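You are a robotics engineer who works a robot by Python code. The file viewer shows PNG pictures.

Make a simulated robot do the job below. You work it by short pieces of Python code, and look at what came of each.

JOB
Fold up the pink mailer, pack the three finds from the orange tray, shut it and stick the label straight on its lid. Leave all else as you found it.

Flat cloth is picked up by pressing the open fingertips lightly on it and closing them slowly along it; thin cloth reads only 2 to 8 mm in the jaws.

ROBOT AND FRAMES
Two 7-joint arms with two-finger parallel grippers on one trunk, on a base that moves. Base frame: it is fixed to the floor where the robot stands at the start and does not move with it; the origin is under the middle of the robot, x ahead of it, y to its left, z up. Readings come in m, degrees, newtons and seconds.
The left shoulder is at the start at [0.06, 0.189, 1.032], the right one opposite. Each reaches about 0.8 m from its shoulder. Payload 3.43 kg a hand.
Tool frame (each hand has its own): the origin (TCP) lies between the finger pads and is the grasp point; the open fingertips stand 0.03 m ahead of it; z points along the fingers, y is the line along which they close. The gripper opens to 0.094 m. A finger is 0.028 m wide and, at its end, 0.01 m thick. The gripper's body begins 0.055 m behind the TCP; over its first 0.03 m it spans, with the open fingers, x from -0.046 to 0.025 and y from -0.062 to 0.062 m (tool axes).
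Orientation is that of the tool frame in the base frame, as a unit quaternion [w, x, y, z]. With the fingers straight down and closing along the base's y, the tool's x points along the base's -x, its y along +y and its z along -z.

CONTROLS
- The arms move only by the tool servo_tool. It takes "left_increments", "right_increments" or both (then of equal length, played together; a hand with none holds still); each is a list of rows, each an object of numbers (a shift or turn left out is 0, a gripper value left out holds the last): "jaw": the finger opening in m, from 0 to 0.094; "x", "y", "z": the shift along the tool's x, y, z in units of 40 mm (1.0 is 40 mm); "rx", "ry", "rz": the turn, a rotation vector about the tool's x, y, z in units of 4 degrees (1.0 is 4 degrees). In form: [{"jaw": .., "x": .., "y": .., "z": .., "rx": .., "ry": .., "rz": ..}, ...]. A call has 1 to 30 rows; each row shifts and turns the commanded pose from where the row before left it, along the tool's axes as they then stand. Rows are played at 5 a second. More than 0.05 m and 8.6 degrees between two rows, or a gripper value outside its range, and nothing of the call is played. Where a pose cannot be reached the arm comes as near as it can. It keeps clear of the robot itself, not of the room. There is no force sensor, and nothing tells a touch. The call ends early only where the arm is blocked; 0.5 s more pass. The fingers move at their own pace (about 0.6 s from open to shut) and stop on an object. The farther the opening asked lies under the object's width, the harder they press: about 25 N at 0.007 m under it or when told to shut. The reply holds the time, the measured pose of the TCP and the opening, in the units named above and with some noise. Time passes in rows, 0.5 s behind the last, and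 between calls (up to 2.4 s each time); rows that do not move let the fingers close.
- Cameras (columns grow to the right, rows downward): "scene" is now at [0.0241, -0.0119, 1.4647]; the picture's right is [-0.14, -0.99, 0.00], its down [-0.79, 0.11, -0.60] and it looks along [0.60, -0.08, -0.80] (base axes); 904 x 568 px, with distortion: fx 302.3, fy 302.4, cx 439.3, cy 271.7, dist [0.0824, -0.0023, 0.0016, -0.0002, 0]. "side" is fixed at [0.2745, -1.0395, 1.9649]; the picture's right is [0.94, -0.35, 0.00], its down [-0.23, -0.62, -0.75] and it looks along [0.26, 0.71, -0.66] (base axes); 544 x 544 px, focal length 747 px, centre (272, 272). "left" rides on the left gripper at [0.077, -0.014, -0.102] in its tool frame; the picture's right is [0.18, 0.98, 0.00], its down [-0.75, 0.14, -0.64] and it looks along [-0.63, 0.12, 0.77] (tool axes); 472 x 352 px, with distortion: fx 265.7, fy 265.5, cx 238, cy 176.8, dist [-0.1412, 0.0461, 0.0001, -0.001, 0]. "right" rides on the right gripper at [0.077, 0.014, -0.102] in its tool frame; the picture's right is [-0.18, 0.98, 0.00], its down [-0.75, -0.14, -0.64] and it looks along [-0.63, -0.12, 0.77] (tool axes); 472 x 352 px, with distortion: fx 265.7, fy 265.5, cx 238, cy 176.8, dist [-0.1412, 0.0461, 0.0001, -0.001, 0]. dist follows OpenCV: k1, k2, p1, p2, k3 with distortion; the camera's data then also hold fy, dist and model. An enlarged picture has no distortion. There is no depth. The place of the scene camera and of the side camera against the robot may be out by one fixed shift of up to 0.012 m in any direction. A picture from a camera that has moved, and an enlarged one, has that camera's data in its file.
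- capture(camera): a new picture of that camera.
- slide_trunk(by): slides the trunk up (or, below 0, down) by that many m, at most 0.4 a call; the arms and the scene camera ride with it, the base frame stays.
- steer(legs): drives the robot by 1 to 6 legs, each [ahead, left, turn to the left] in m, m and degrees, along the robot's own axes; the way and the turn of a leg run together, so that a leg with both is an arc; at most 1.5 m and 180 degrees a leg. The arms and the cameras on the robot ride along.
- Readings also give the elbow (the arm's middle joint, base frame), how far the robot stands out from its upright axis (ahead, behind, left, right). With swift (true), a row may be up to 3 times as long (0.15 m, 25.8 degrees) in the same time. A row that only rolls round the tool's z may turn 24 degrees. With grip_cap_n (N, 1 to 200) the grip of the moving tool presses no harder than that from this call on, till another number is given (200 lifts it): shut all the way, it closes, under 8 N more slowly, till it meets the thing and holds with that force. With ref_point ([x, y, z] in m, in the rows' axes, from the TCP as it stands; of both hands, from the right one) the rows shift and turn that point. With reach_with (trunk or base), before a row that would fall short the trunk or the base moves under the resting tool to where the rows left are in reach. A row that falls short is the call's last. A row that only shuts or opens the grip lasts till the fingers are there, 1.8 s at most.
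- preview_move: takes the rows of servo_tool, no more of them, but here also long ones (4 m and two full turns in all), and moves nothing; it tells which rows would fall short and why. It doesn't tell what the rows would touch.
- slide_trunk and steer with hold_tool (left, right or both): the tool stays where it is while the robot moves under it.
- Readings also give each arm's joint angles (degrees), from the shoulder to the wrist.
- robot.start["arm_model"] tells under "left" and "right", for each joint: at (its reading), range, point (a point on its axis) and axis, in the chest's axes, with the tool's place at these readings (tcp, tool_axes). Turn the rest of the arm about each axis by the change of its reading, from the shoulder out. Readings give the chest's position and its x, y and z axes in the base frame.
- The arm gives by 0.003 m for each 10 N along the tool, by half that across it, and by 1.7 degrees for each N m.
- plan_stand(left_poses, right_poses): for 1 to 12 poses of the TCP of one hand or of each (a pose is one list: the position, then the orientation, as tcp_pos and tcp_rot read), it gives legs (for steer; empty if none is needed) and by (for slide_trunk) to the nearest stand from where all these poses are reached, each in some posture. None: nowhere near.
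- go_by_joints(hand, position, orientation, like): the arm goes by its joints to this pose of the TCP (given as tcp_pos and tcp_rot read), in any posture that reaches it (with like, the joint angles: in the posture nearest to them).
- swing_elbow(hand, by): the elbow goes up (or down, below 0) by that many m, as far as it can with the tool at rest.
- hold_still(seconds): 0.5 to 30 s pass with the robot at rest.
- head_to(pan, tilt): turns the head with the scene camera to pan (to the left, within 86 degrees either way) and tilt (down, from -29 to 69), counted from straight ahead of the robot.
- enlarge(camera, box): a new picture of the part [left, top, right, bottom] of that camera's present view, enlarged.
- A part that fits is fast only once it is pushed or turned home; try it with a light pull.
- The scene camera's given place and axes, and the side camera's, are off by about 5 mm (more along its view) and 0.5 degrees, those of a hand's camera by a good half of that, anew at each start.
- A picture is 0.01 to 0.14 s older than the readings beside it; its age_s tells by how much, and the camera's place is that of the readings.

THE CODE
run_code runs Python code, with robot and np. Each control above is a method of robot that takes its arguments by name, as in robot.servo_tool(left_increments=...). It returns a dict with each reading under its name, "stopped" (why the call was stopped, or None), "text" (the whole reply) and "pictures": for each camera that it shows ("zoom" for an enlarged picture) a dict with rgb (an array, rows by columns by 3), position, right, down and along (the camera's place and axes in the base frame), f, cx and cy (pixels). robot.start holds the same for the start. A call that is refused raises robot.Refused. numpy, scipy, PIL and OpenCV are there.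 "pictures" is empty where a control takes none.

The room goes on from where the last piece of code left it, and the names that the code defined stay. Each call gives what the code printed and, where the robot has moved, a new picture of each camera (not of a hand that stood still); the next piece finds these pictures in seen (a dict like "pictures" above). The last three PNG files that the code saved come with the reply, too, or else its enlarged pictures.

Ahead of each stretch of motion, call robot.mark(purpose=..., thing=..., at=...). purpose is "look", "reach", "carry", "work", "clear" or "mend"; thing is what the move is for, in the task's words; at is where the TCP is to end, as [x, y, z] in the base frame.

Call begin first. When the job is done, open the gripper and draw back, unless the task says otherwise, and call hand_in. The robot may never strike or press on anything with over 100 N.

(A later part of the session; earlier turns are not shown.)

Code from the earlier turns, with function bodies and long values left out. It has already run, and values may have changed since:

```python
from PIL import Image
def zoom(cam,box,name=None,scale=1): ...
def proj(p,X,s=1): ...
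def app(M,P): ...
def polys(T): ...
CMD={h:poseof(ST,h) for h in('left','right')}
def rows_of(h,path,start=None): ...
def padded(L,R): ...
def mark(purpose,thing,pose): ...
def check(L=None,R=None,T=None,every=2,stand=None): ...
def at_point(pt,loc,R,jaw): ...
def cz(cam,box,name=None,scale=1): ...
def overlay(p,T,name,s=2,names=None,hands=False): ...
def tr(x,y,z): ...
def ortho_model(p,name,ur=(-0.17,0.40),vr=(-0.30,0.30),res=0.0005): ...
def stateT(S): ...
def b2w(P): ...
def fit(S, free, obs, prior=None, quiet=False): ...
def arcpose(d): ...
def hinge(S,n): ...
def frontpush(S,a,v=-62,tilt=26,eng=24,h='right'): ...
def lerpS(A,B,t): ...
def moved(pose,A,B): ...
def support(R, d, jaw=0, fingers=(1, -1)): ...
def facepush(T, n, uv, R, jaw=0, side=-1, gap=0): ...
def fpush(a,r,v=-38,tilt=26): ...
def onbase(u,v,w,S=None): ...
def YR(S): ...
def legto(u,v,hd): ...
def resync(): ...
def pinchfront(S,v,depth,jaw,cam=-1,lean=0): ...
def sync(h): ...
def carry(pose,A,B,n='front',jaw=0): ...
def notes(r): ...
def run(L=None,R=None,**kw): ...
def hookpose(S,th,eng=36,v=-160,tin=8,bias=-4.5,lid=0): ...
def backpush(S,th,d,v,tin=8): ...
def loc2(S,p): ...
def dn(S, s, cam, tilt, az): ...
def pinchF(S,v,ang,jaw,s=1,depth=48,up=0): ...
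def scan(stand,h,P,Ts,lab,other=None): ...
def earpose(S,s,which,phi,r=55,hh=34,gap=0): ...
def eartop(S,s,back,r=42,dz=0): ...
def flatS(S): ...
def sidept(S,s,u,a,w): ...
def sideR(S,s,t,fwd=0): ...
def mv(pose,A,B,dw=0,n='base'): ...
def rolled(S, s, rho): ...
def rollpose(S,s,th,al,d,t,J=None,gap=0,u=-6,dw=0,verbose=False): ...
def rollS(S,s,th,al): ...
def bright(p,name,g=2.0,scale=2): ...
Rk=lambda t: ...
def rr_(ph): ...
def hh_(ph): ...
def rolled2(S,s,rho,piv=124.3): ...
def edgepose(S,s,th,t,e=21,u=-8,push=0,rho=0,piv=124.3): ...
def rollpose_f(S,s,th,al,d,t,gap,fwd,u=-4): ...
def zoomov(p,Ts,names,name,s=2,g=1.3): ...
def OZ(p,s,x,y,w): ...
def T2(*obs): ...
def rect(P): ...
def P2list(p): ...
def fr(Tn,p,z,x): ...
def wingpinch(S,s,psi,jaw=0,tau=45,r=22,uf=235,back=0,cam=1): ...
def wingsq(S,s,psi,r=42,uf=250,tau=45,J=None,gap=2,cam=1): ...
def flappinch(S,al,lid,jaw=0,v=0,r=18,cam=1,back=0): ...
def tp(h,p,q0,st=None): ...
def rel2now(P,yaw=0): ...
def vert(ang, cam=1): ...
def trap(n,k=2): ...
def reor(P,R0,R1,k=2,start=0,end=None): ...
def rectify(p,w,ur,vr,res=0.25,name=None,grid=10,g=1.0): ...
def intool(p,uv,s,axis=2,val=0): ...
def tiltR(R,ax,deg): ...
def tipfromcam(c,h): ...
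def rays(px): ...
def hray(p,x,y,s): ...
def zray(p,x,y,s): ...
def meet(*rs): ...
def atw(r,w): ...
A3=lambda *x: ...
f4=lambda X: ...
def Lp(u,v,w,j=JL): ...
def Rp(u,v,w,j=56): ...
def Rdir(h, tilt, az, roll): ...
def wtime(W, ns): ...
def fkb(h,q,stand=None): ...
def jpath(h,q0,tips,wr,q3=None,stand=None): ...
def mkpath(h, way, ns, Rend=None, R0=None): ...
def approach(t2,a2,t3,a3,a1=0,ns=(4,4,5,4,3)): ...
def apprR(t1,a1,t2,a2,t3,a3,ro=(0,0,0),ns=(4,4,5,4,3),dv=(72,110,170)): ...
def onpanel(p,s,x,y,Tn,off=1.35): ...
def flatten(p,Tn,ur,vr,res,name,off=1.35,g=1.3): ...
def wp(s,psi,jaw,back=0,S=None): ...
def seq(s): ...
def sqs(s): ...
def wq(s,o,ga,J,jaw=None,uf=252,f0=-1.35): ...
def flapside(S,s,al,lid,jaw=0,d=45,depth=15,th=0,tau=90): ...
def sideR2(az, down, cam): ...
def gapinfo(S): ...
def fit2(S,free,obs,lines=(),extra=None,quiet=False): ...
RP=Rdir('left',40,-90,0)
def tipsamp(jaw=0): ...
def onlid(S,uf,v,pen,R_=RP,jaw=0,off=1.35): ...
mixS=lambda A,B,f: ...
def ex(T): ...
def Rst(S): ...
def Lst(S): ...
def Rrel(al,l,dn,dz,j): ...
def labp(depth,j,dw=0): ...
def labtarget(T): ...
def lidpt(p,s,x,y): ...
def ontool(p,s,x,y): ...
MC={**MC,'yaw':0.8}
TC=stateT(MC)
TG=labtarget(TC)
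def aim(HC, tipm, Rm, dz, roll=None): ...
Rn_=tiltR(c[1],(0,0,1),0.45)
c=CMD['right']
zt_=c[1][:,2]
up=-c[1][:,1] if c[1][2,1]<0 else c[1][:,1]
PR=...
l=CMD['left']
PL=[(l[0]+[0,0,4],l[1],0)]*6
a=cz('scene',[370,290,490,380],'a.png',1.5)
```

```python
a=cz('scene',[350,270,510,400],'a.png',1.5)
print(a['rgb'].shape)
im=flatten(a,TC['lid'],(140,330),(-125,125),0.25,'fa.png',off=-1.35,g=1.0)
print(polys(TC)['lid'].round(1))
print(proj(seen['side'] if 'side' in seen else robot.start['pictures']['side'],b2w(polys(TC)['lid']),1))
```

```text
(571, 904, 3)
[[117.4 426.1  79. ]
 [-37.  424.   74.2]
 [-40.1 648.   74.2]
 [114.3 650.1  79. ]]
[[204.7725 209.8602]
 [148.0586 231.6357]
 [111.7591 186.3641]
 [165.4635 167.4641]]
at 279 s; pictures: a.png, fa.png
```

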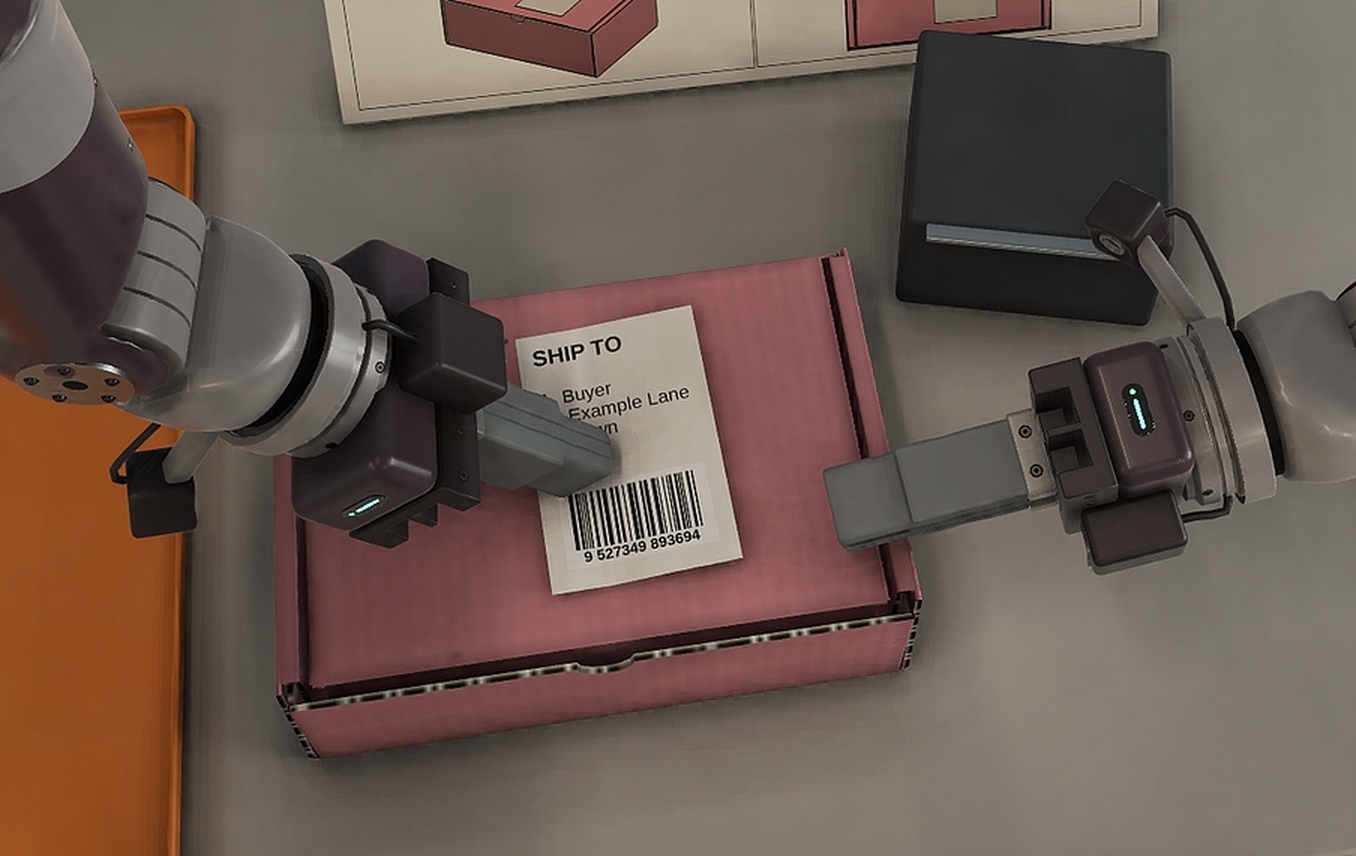

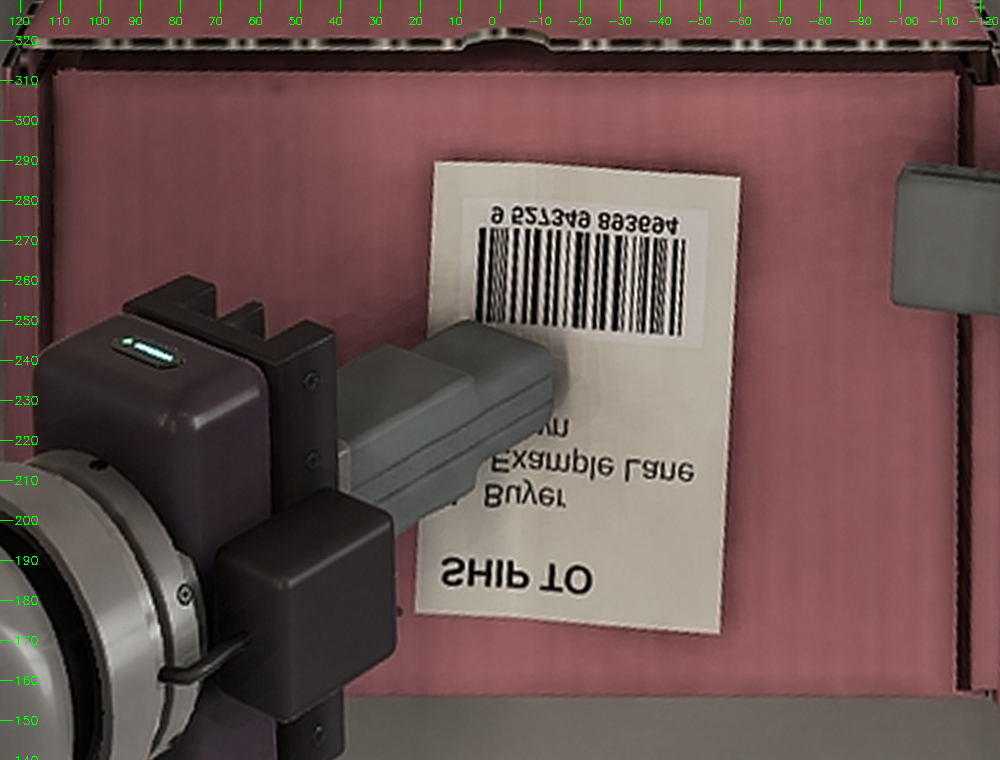

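```python
r=robot.capture(camera='right');hr=r['pictures']['right']
Image.fromarray(hr['rgb']).resize((1416,1056),Image.LANCZOS).save('hr.png')
r=robot.capture(camera='left');hl=r['pictures']['left']
Image.fromarray(hl['rgb']).resize((1416,1056),Image.LANCZOS).save('hl.png')
s_=cz('scene',[375,195,495,290],'s.png',1.4)
```

```text
at 279 s; pictures: hr.png, hl.png, s.png
```

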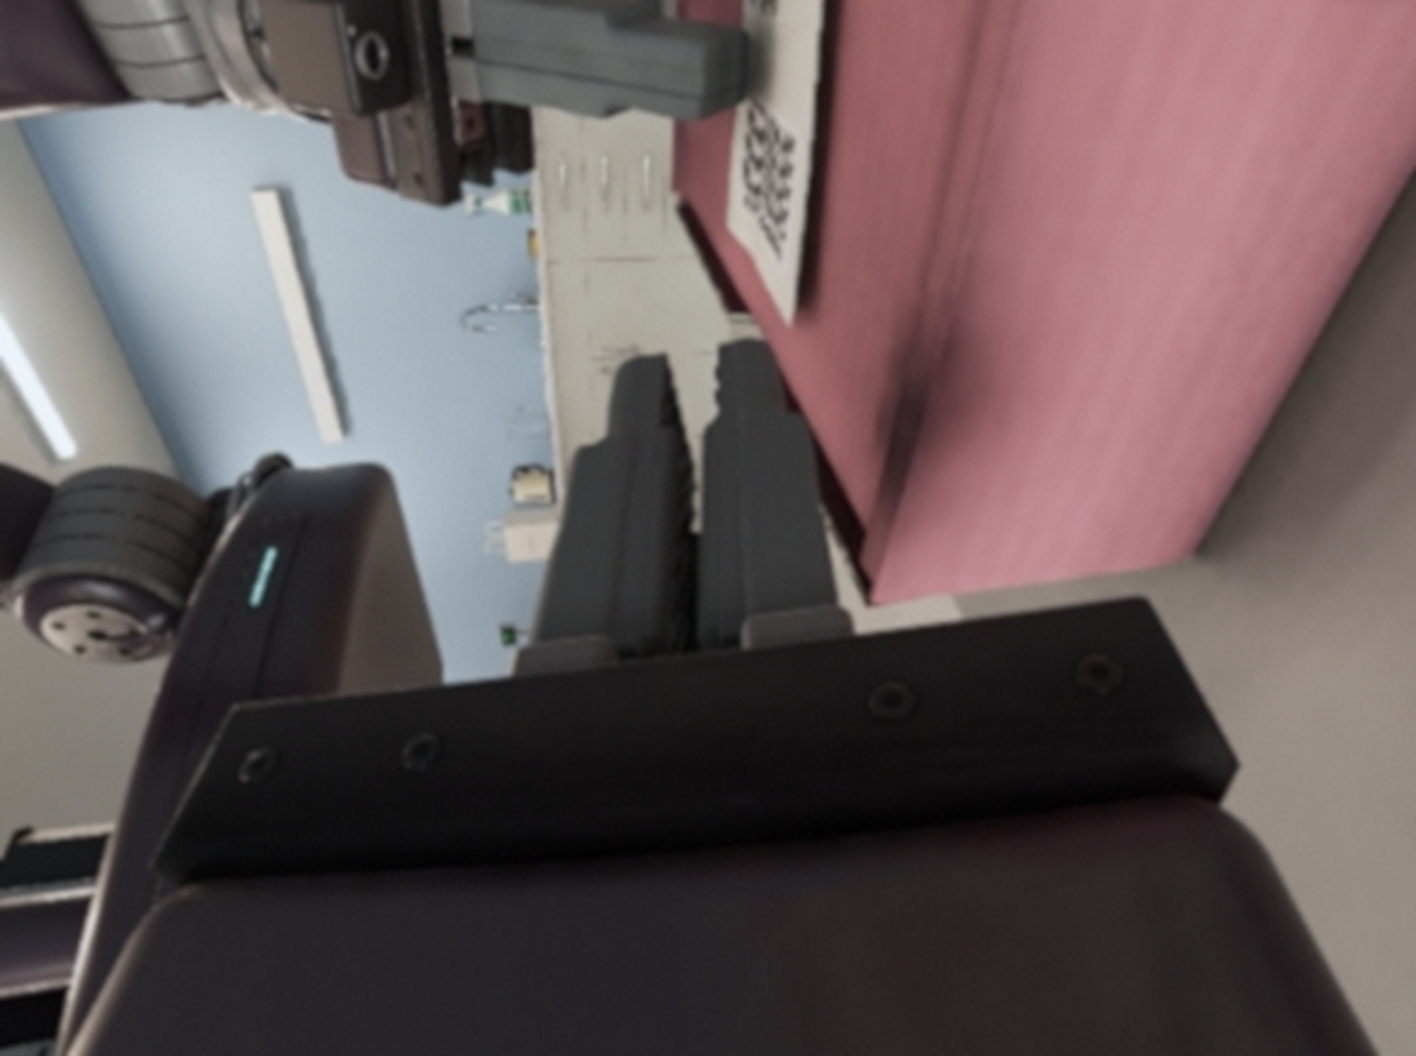

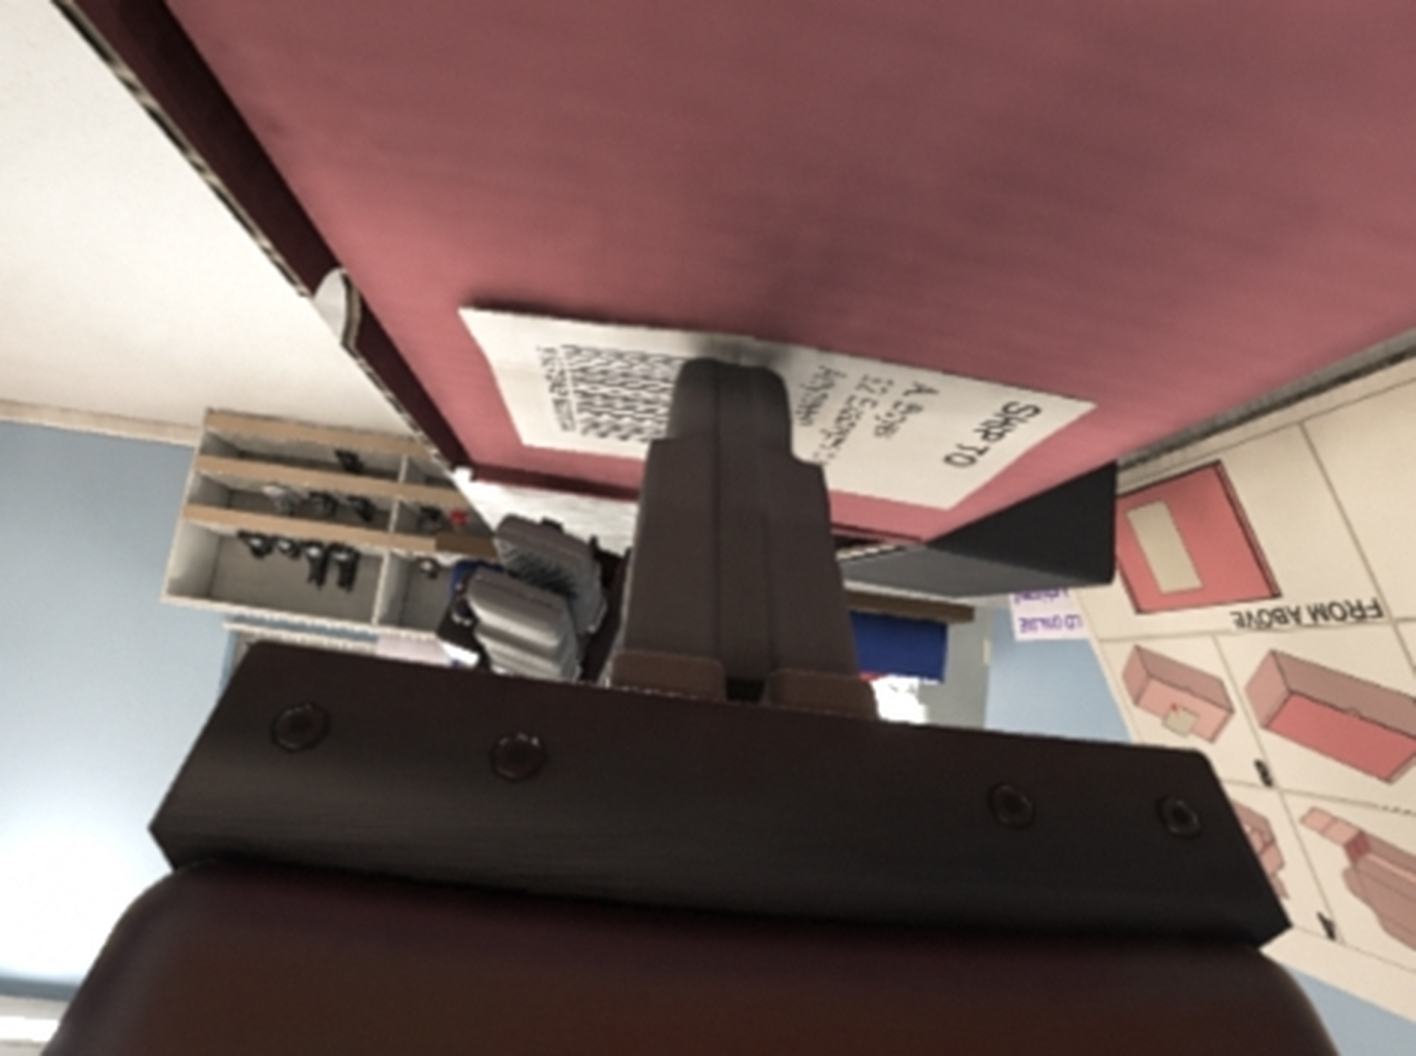

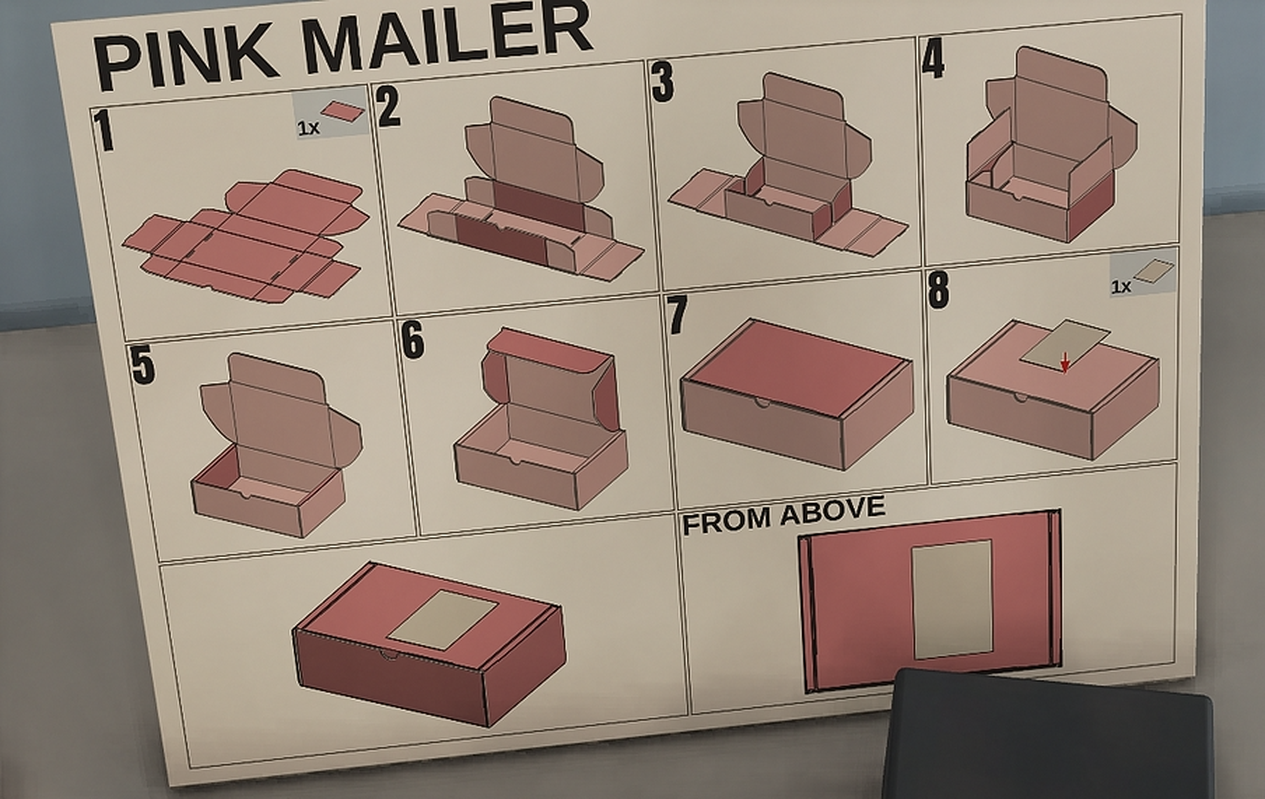

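```python
pv=app(TC['lid'],A3(233,8,-4));print(pv)
p0,R0,_=CMD['left']
def tw(f):
    Q=tiltR(np.eye(3),(0,0,1),-2.4*f)
    return (pv+Q@(p0-pv)+f*A3(-2.4,-2.4,-0.1),Q@R0,0)
L=[tw(f) for f in (0.2,0.5,0.8,1.0)]
mark('work','label',L[-1])
run(L=L)
a=cz('scene',[350,270,510,400],'a.png',1.5)
im=flatten(a,TC['lid'],(140,330),(-125,125),0.25,'fa.png',off=-1.35,g=1.0)
```

```text
[ 39.1372 545.0667  80.6057]
left tip [ 27.8 533.6  87.5] err [-0.1  1.1  1. ] rot [ 0.3 -0.3  0.1] jaw 0.1 q [-7.0, 37.8, 46.9, 88.1, -93.4, -39.7, 10.6]
right tip [-13.3 442.6 110.2] err [-2.4 -0.7 -0.2] rot [0.  0.1 0.1] jaw 8.1 q [24.6, 56.0, 55.1, 65.4, -118.0, -79.7, -100.3]
t 280.3 stand [-350.6  534.8  428.4   -0. ] stopped None
at 280 s; pictures: scene, side, a.png, fa.png
```

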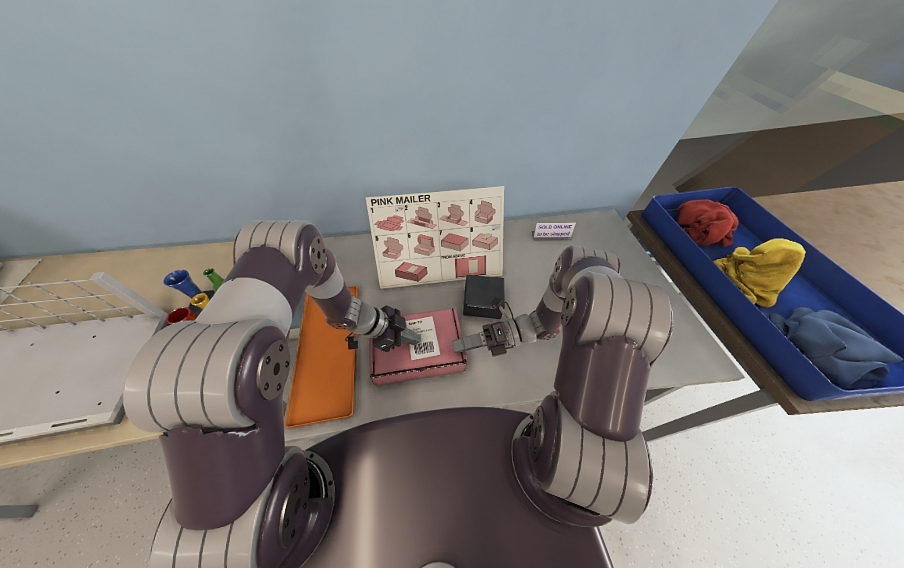

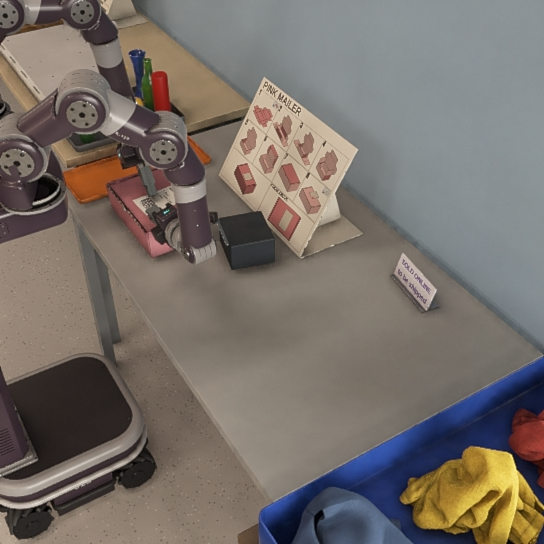

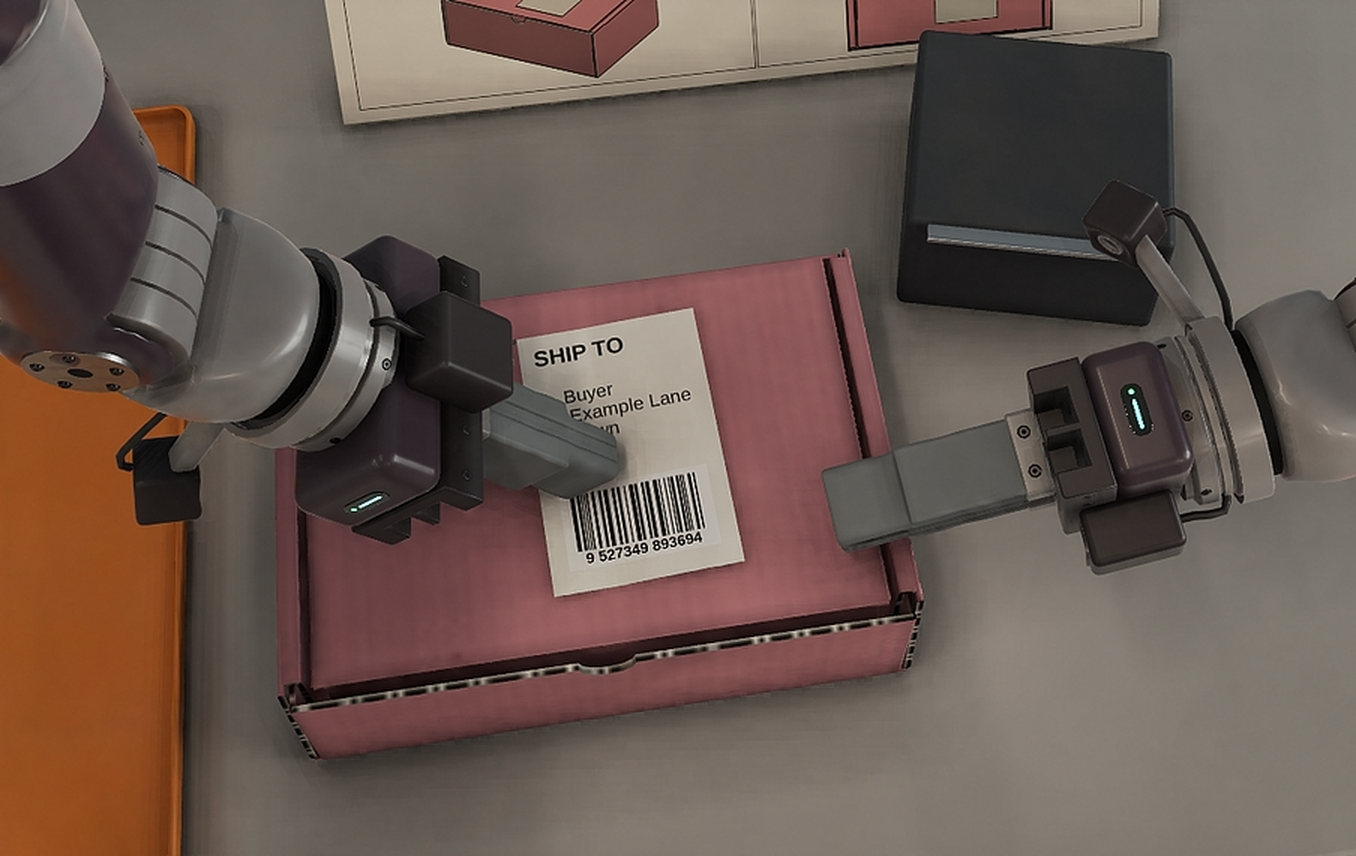

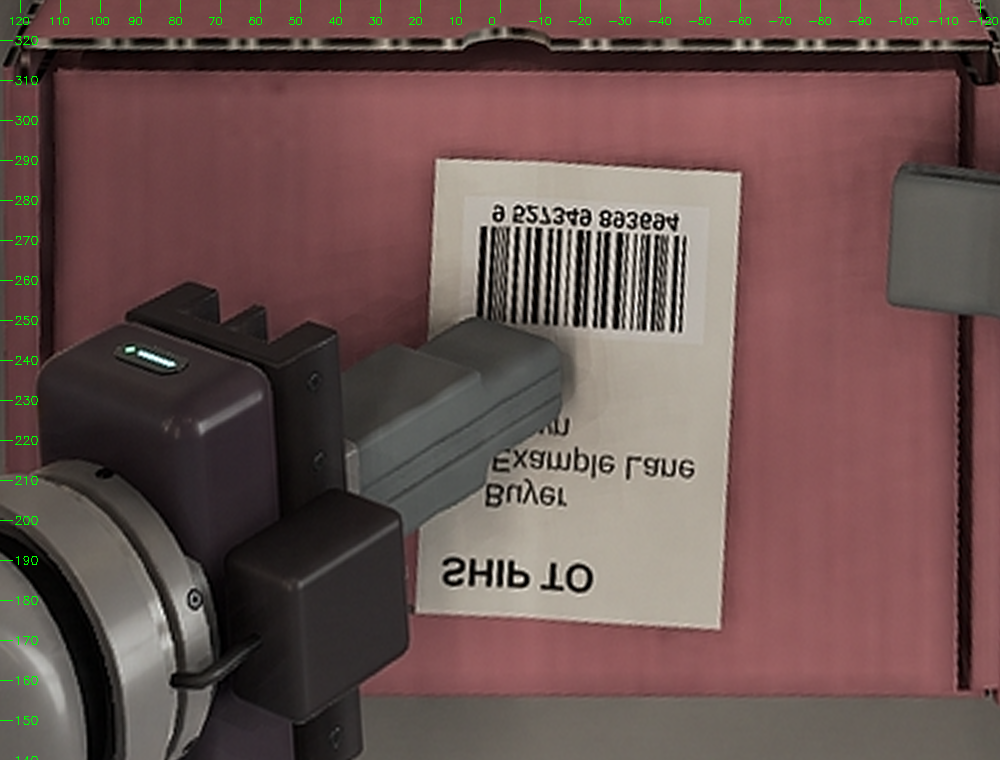

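```python
zl=zoom('left',[140,80,390,190],'hl.png',1.5)
zr=zoom('right',[200,0,320,130],'hr.png',1.2)
a=cz('scene',[400,308,452,368],'a.png',1.3)
```

```text
at 280 s; pictures: hl.png, hr.png, a.png
```

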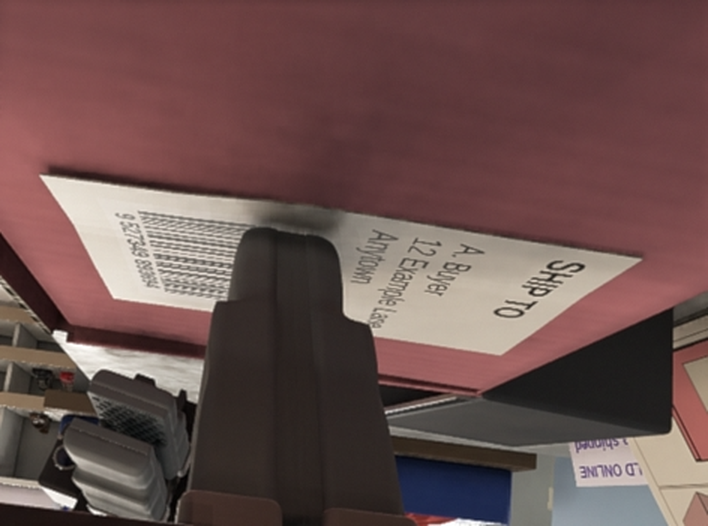

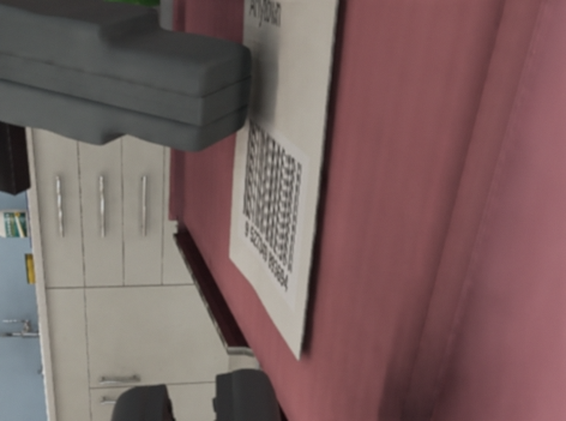

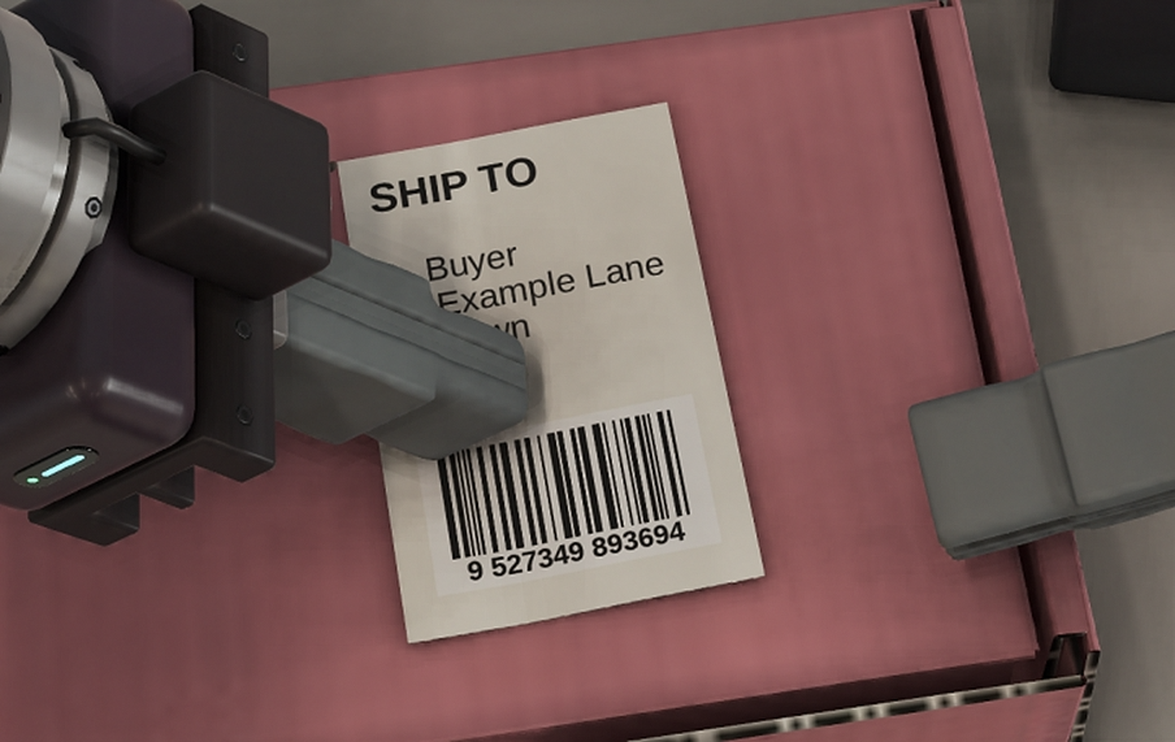

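```python
print(polys(TC)['spR'].round(1))
for c in (1,-1): print(sideR2(90,20,c).round(2))
print(CMD['right'][1].round(2))
# label corners now (lid coords) from the rectified picture
LC={k:(330-y*0.25,125-x*0.25) for k,(x,y) in dict(NL=(437,159),NR=(742,172),FR=(720,629),FL=(416,613)).items()}
print(LC)
print(onlid(MC,233,8,-1.5)[0],CMD['left'][0])
```

```text
[[-37.1 413.   80. ]
 [-37.2 419.5  80. ]
 [116.8 421.6  80. ]
 [116.8 415.1  80. ]]
[[-1.    0.    0.  ]
 [ 0.    0.34  0.94]
 [ 0.    0.94 -0.34]]
[[ 1.   -0.    0.  ]
 [-0.   -0.34  0.94]
 [-0.   -0.94 -0.34]]
[[ 0.97  0.24 -0.05]
 [ 0.09 -0.19  0.98]
 [ 0.23 -0.95 -0.21]]
{'NL': (290.25, 15.75), 'NR': (287.0, -60.5), 'FR': (172.75, -55.0), 'FL': (176.75, 21.0)}
[ 30.6732 534.505   86.5984] [ 27.9633 532.4652  86.5003]
at 280 s; pictures: none, as the robot has not moved
```

```python
def lab(s,t):
    a_,b_=s/114,t/76.2
    P={k:np.array(v) for k,v in LC.items()}
    return (1-a_)*((1-b_)*P['FL']+b_*P['FR'])+a_*((1-b_)*P['NL']+b_*P['NR'])
RS=tiltR(tiltR(RP,(0,1,0),-1.8),(0,0,1),1.0)
def onlab(s,t,pen=-1.0): 
    uf,v=lab(s,t); p=onlid(MC,uf,v,pen,RS,0)
    # centre the pair of fingers on the point
    Tn=TC['lid'];n=Tn[:3,2];Q=tipsamp(0)@RS.T;d=Q@n;k=d>d.max()-0.05
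    return (app(Tn,A3(uf,v,-1.35+pen))-Q[k].mean(0),RS,0)
print(onlab(59,12.5,-1.5)[0],CMD['left'][0])
def stroke(s,t0,t1,n,pen=-1.0): return [onlab(s,t0+(t1-t0)*f,pen) for f in np.arange(1,n+1)/n]
RH=sideR2(90,25,-1);Q=tipsamp(0)@RH.T;k=Q[:,2]<Q[:,2].min()+0.05
ph=A3(15,418.5,80.0)-Q[k].mean(0);print(ph)
R=wtime([CMD['right'],(ph+A3(-3,2,12),RH,0),(ph,RH,0)],[3,2])
L=[CMD['left']]*4+[onlab(57,8)]+[onlab(57,3)]+stroke(57,3,74,5)+[onlab(73.5,74)]+stroke(73.5,74,3,5)+[onlab(90,3)]+stroke(90,3,74,5)+[onlab(106,74)]+stroke(106,74,3,5)
print(len(L))
IK=check(L=L,R=R,T=TC,every=3)
print(robot.preview_move(left_increments=rows_of('left',L),right_increments=rows_of('right',padded(L,R)[1]))['text'][:600])
```

```text
[ 37.2664 532.2709  86.5355] [ 27.9633 532.4652  86.5003]
[ 15.     423.8647  88.5322]
29
left maxstep (np.float64(16.6), np.float64(3.8))
right maxstep (np.float64(12.3), np.float64(6.5))
 0 | L [ -7  39  46  88 -94 -40  11] e0 table:78 lid/f-:2 spL/cam:45 | R [  25   54   54   67 -117  -76  -94] e0 label:43 spR/f+:16 inR/f+:17 | hh f-:87
 3 | L [ -7  40  45  88 -93 -40  10] e0 table:78 lid/f-:2 spL/cam:45 | R [  24   51   52   71 -116  -68  -84] e0 label:39 spR/f+:6 inR/f+:6 | hh f+:93
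 6 | L [ -8  39  47  88 -87 -39   7] e0 table:77 lid/f+:1 spL/cam:41 | R [  24   53   51   71 -116  -67  -84] e0 label:33 spR/f+:0 inR/f+:0 | hh f-:89
 9 | L [-15  40  46  86 -82 -38  10] e0 table:77 lid/f+:1 spL/cam:35 | R [  24   54   49   72 -116  -67  -85] e0 label:33 spR/f+:0 inR/f+:0 | hh f-:46
12 | L [-16  38  48  88 -78 -38   6] e0 table:76 lid/f+:2 inL/cam:35 | R [  24   54   48   73 -116  -67  -85] e0 label:33 spR/f+:0 inR/f+:0 | hh f-:45
15 | L [ -9  37  49  90 -83 -39   3] e0 table:76 lid/f+:1 outL/cam:40 | R [  24   55   47   74 -116  -67  -85] e0 label:33 spR/f+:0 inR/f+:0 | hh f-:88
18 | L [ -9  35  51  92 -79 -40  -1] e0 table:76 lid/f+:2 flap/f-:35 | R [  24   55   46   74 -116  -67  -86] e0 label:33 spR/f+:0 inR/f+:0 | hh f-:87
21 | L [-17  36  50  90 -74 -39   2] e0 table:76 lid/f-:2 spL/cam:35 | R [  24   56   45   75 -115  -67  -86] e0 label:33 spR/f+:0 inR/f+:0 | hh f-:44
24 | L [-18  34  53  92 -70 -40  -1] e0 table:75 lid/f-:2 flap/f-:21 | R [  24   56   44   76 -115  -67  -86] e0 label:33 spR/f+:0 inR/f+:0 | hh f+:44
27 | L [-10  34  53  94 -76 -40  -4] e0 table:75 lid/f-:2 flap/f-:19 | R [  24   57   43   77 -115  -66  -86] e0 label:33 spR/f+:0 inR/f+:0 | hh f+:86
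28 | L [ -7  34  53  95 -78 -40  -5] e0 table:75 lid/f+:1 flap/f-:19 | R [  24   57   42   77 -115  -66  -87] e0 label:33 spR/f+:0 inR/f+:0 | hh f+:100
every row is in reach
at 280 s; pictures: scene, side
```

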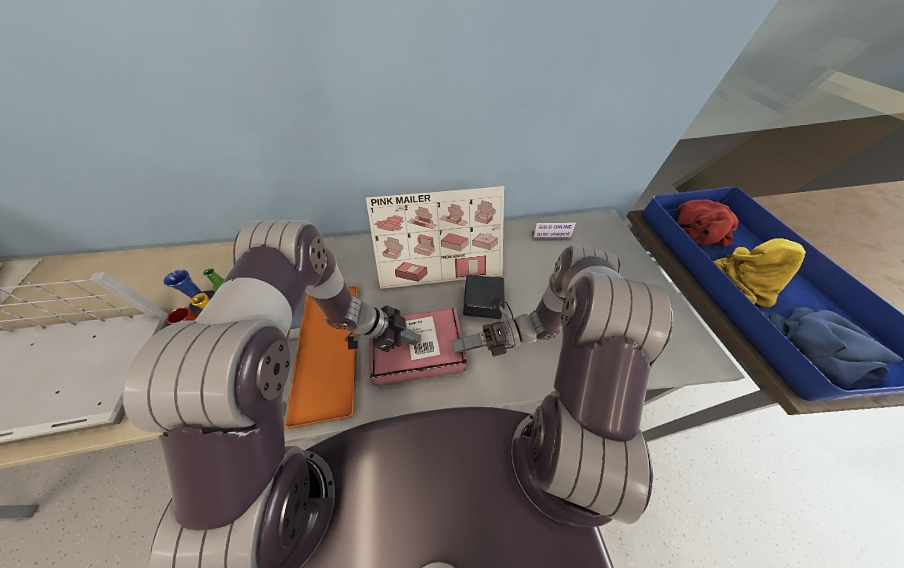

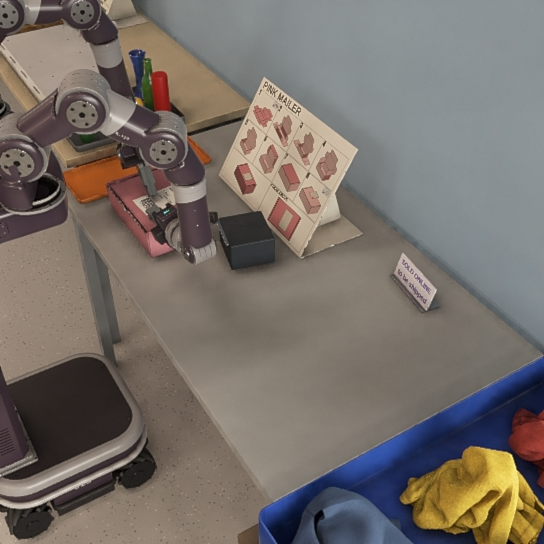

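```python
L=[CMD['left']]*4+[onlab(70,7),onlab(72,3)]+stroke(72,3,74,5)+[onlab(89,74)]+stroke(89,74,3,5)+[onlab(106,3)]+stroke(106,3,73,5)
mark('work','label',L[-1])
run(L=L,R=R)
a=cz('scene',[350,270,510,400],'a.png',1.5)
zl=zoom('left',[60,40,420,240],'hl.png',2)
zr=zoom('right',[140,0,360,180],'hr.png',2)
```

```text
left tip [ -5.3 472.9  87.2] err [0.7 4.  2.6] rot [ 0.3 -0.1 -0.2] jaw 0.1 q [-20.1, 32.3, 54.5, 89.6, -71.0, -38.7, 2.3]
right tip [ 14.  423.9  90.1] err [-1.   0.   1.6] rot [-0.3 -0.   0.2] jaw 0.0 q [23.8, 51.2, 53.0, 69.2, -116.6, -67.5, -83.4]
t 285.3 stand [-350.9  534.5  428.1    0. ] stopped None
at 285 s; pictures: scene, right, left, side, a.png, hl.png, hr.png
```

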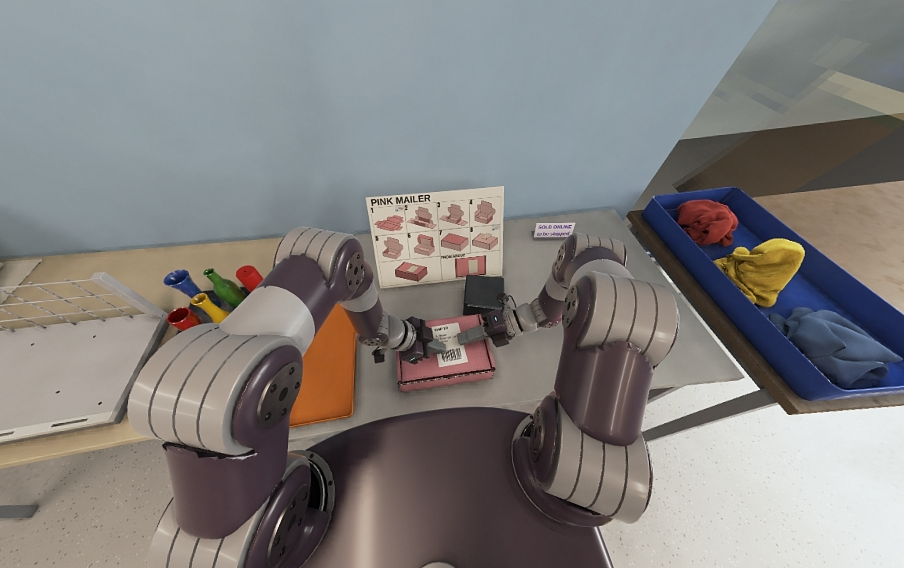

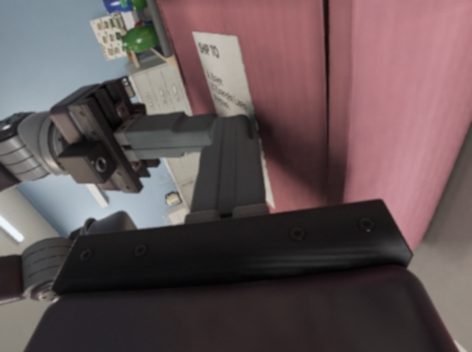

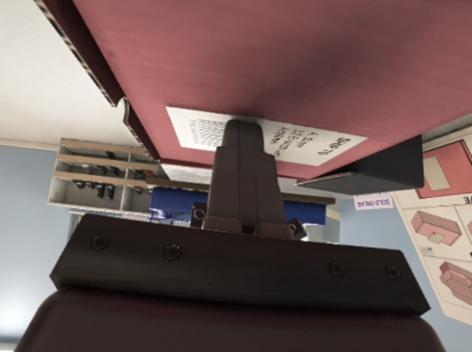

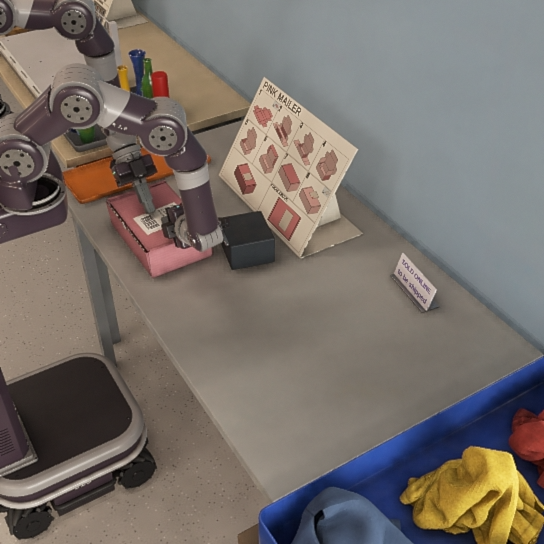

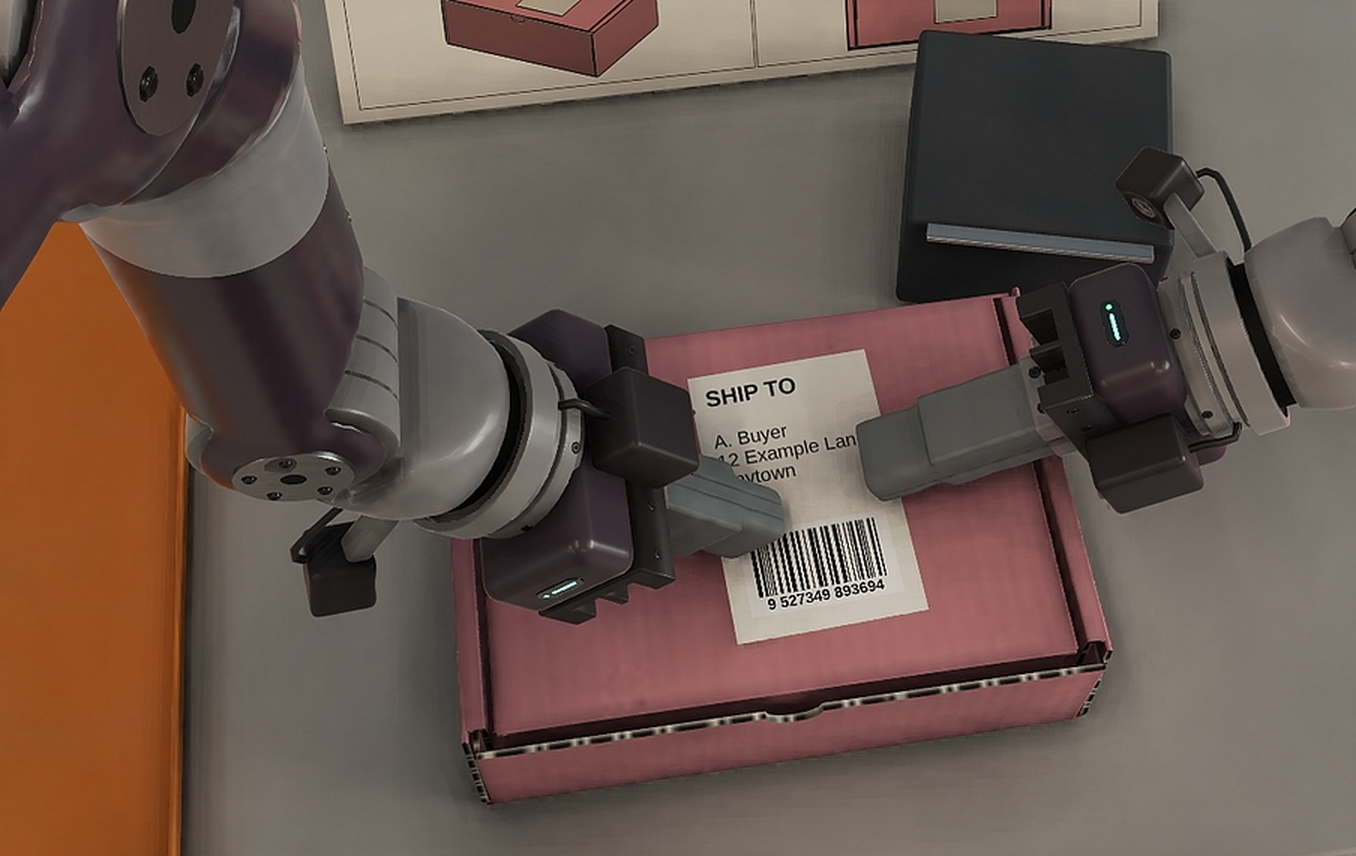

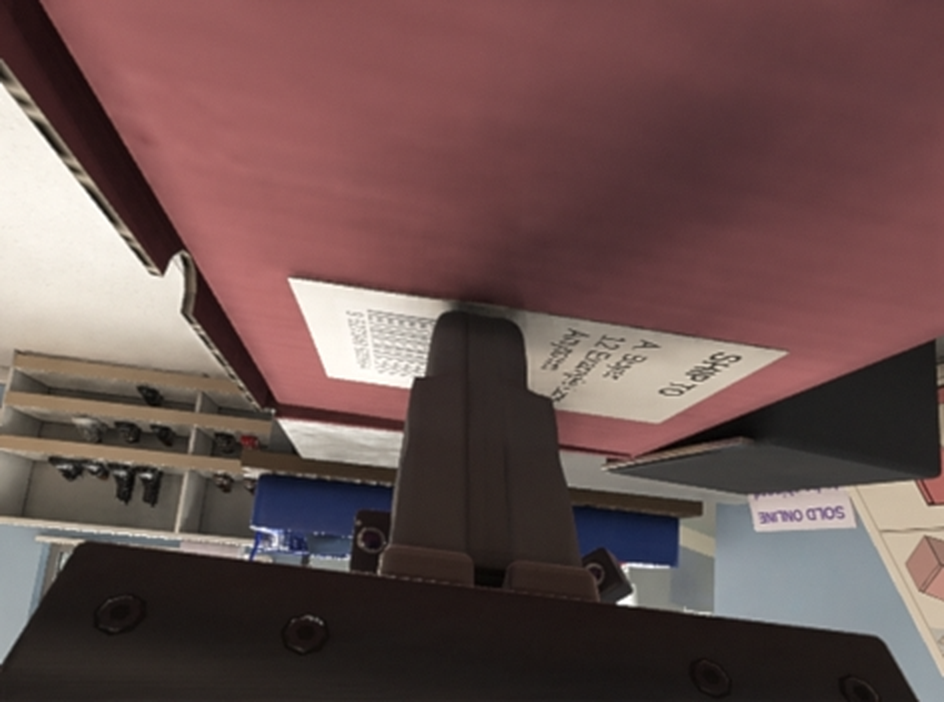

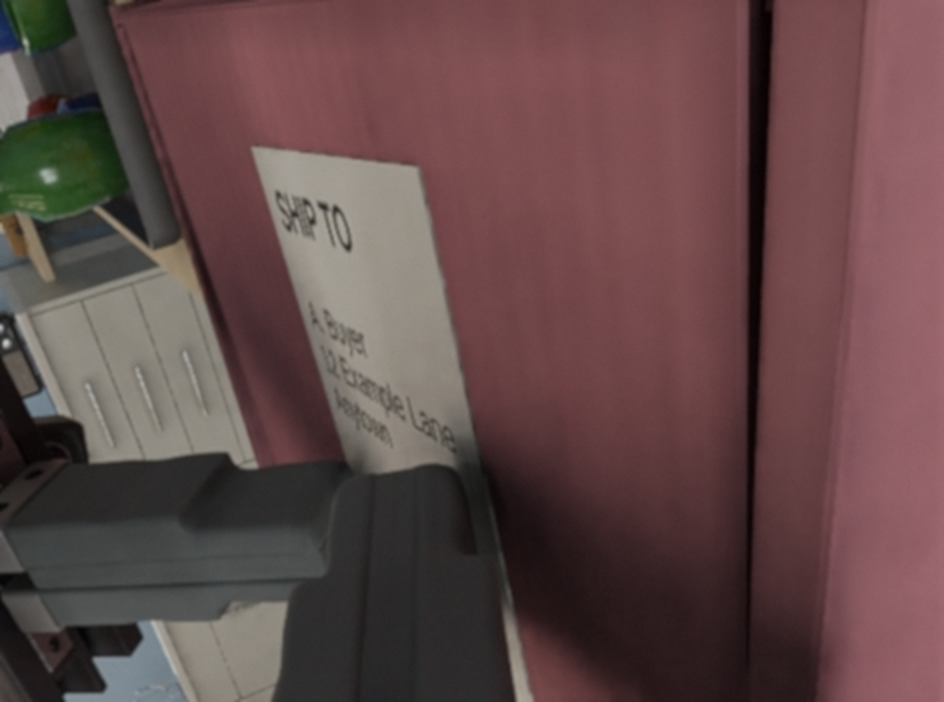

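```python
zl=zoom('left',[155,90,275,180],'hl.png',2.5)
zl2=zoom('left',[260,105,380,195],'hl2.png',2.5)
a=cz('scene',[392,305,500,395],'a.png',1.5)
print(a['rgb'].shape)
```

```text
(571, 904, 3)
at 285 s; pictures: hl.png, hl2.png, a.png
```

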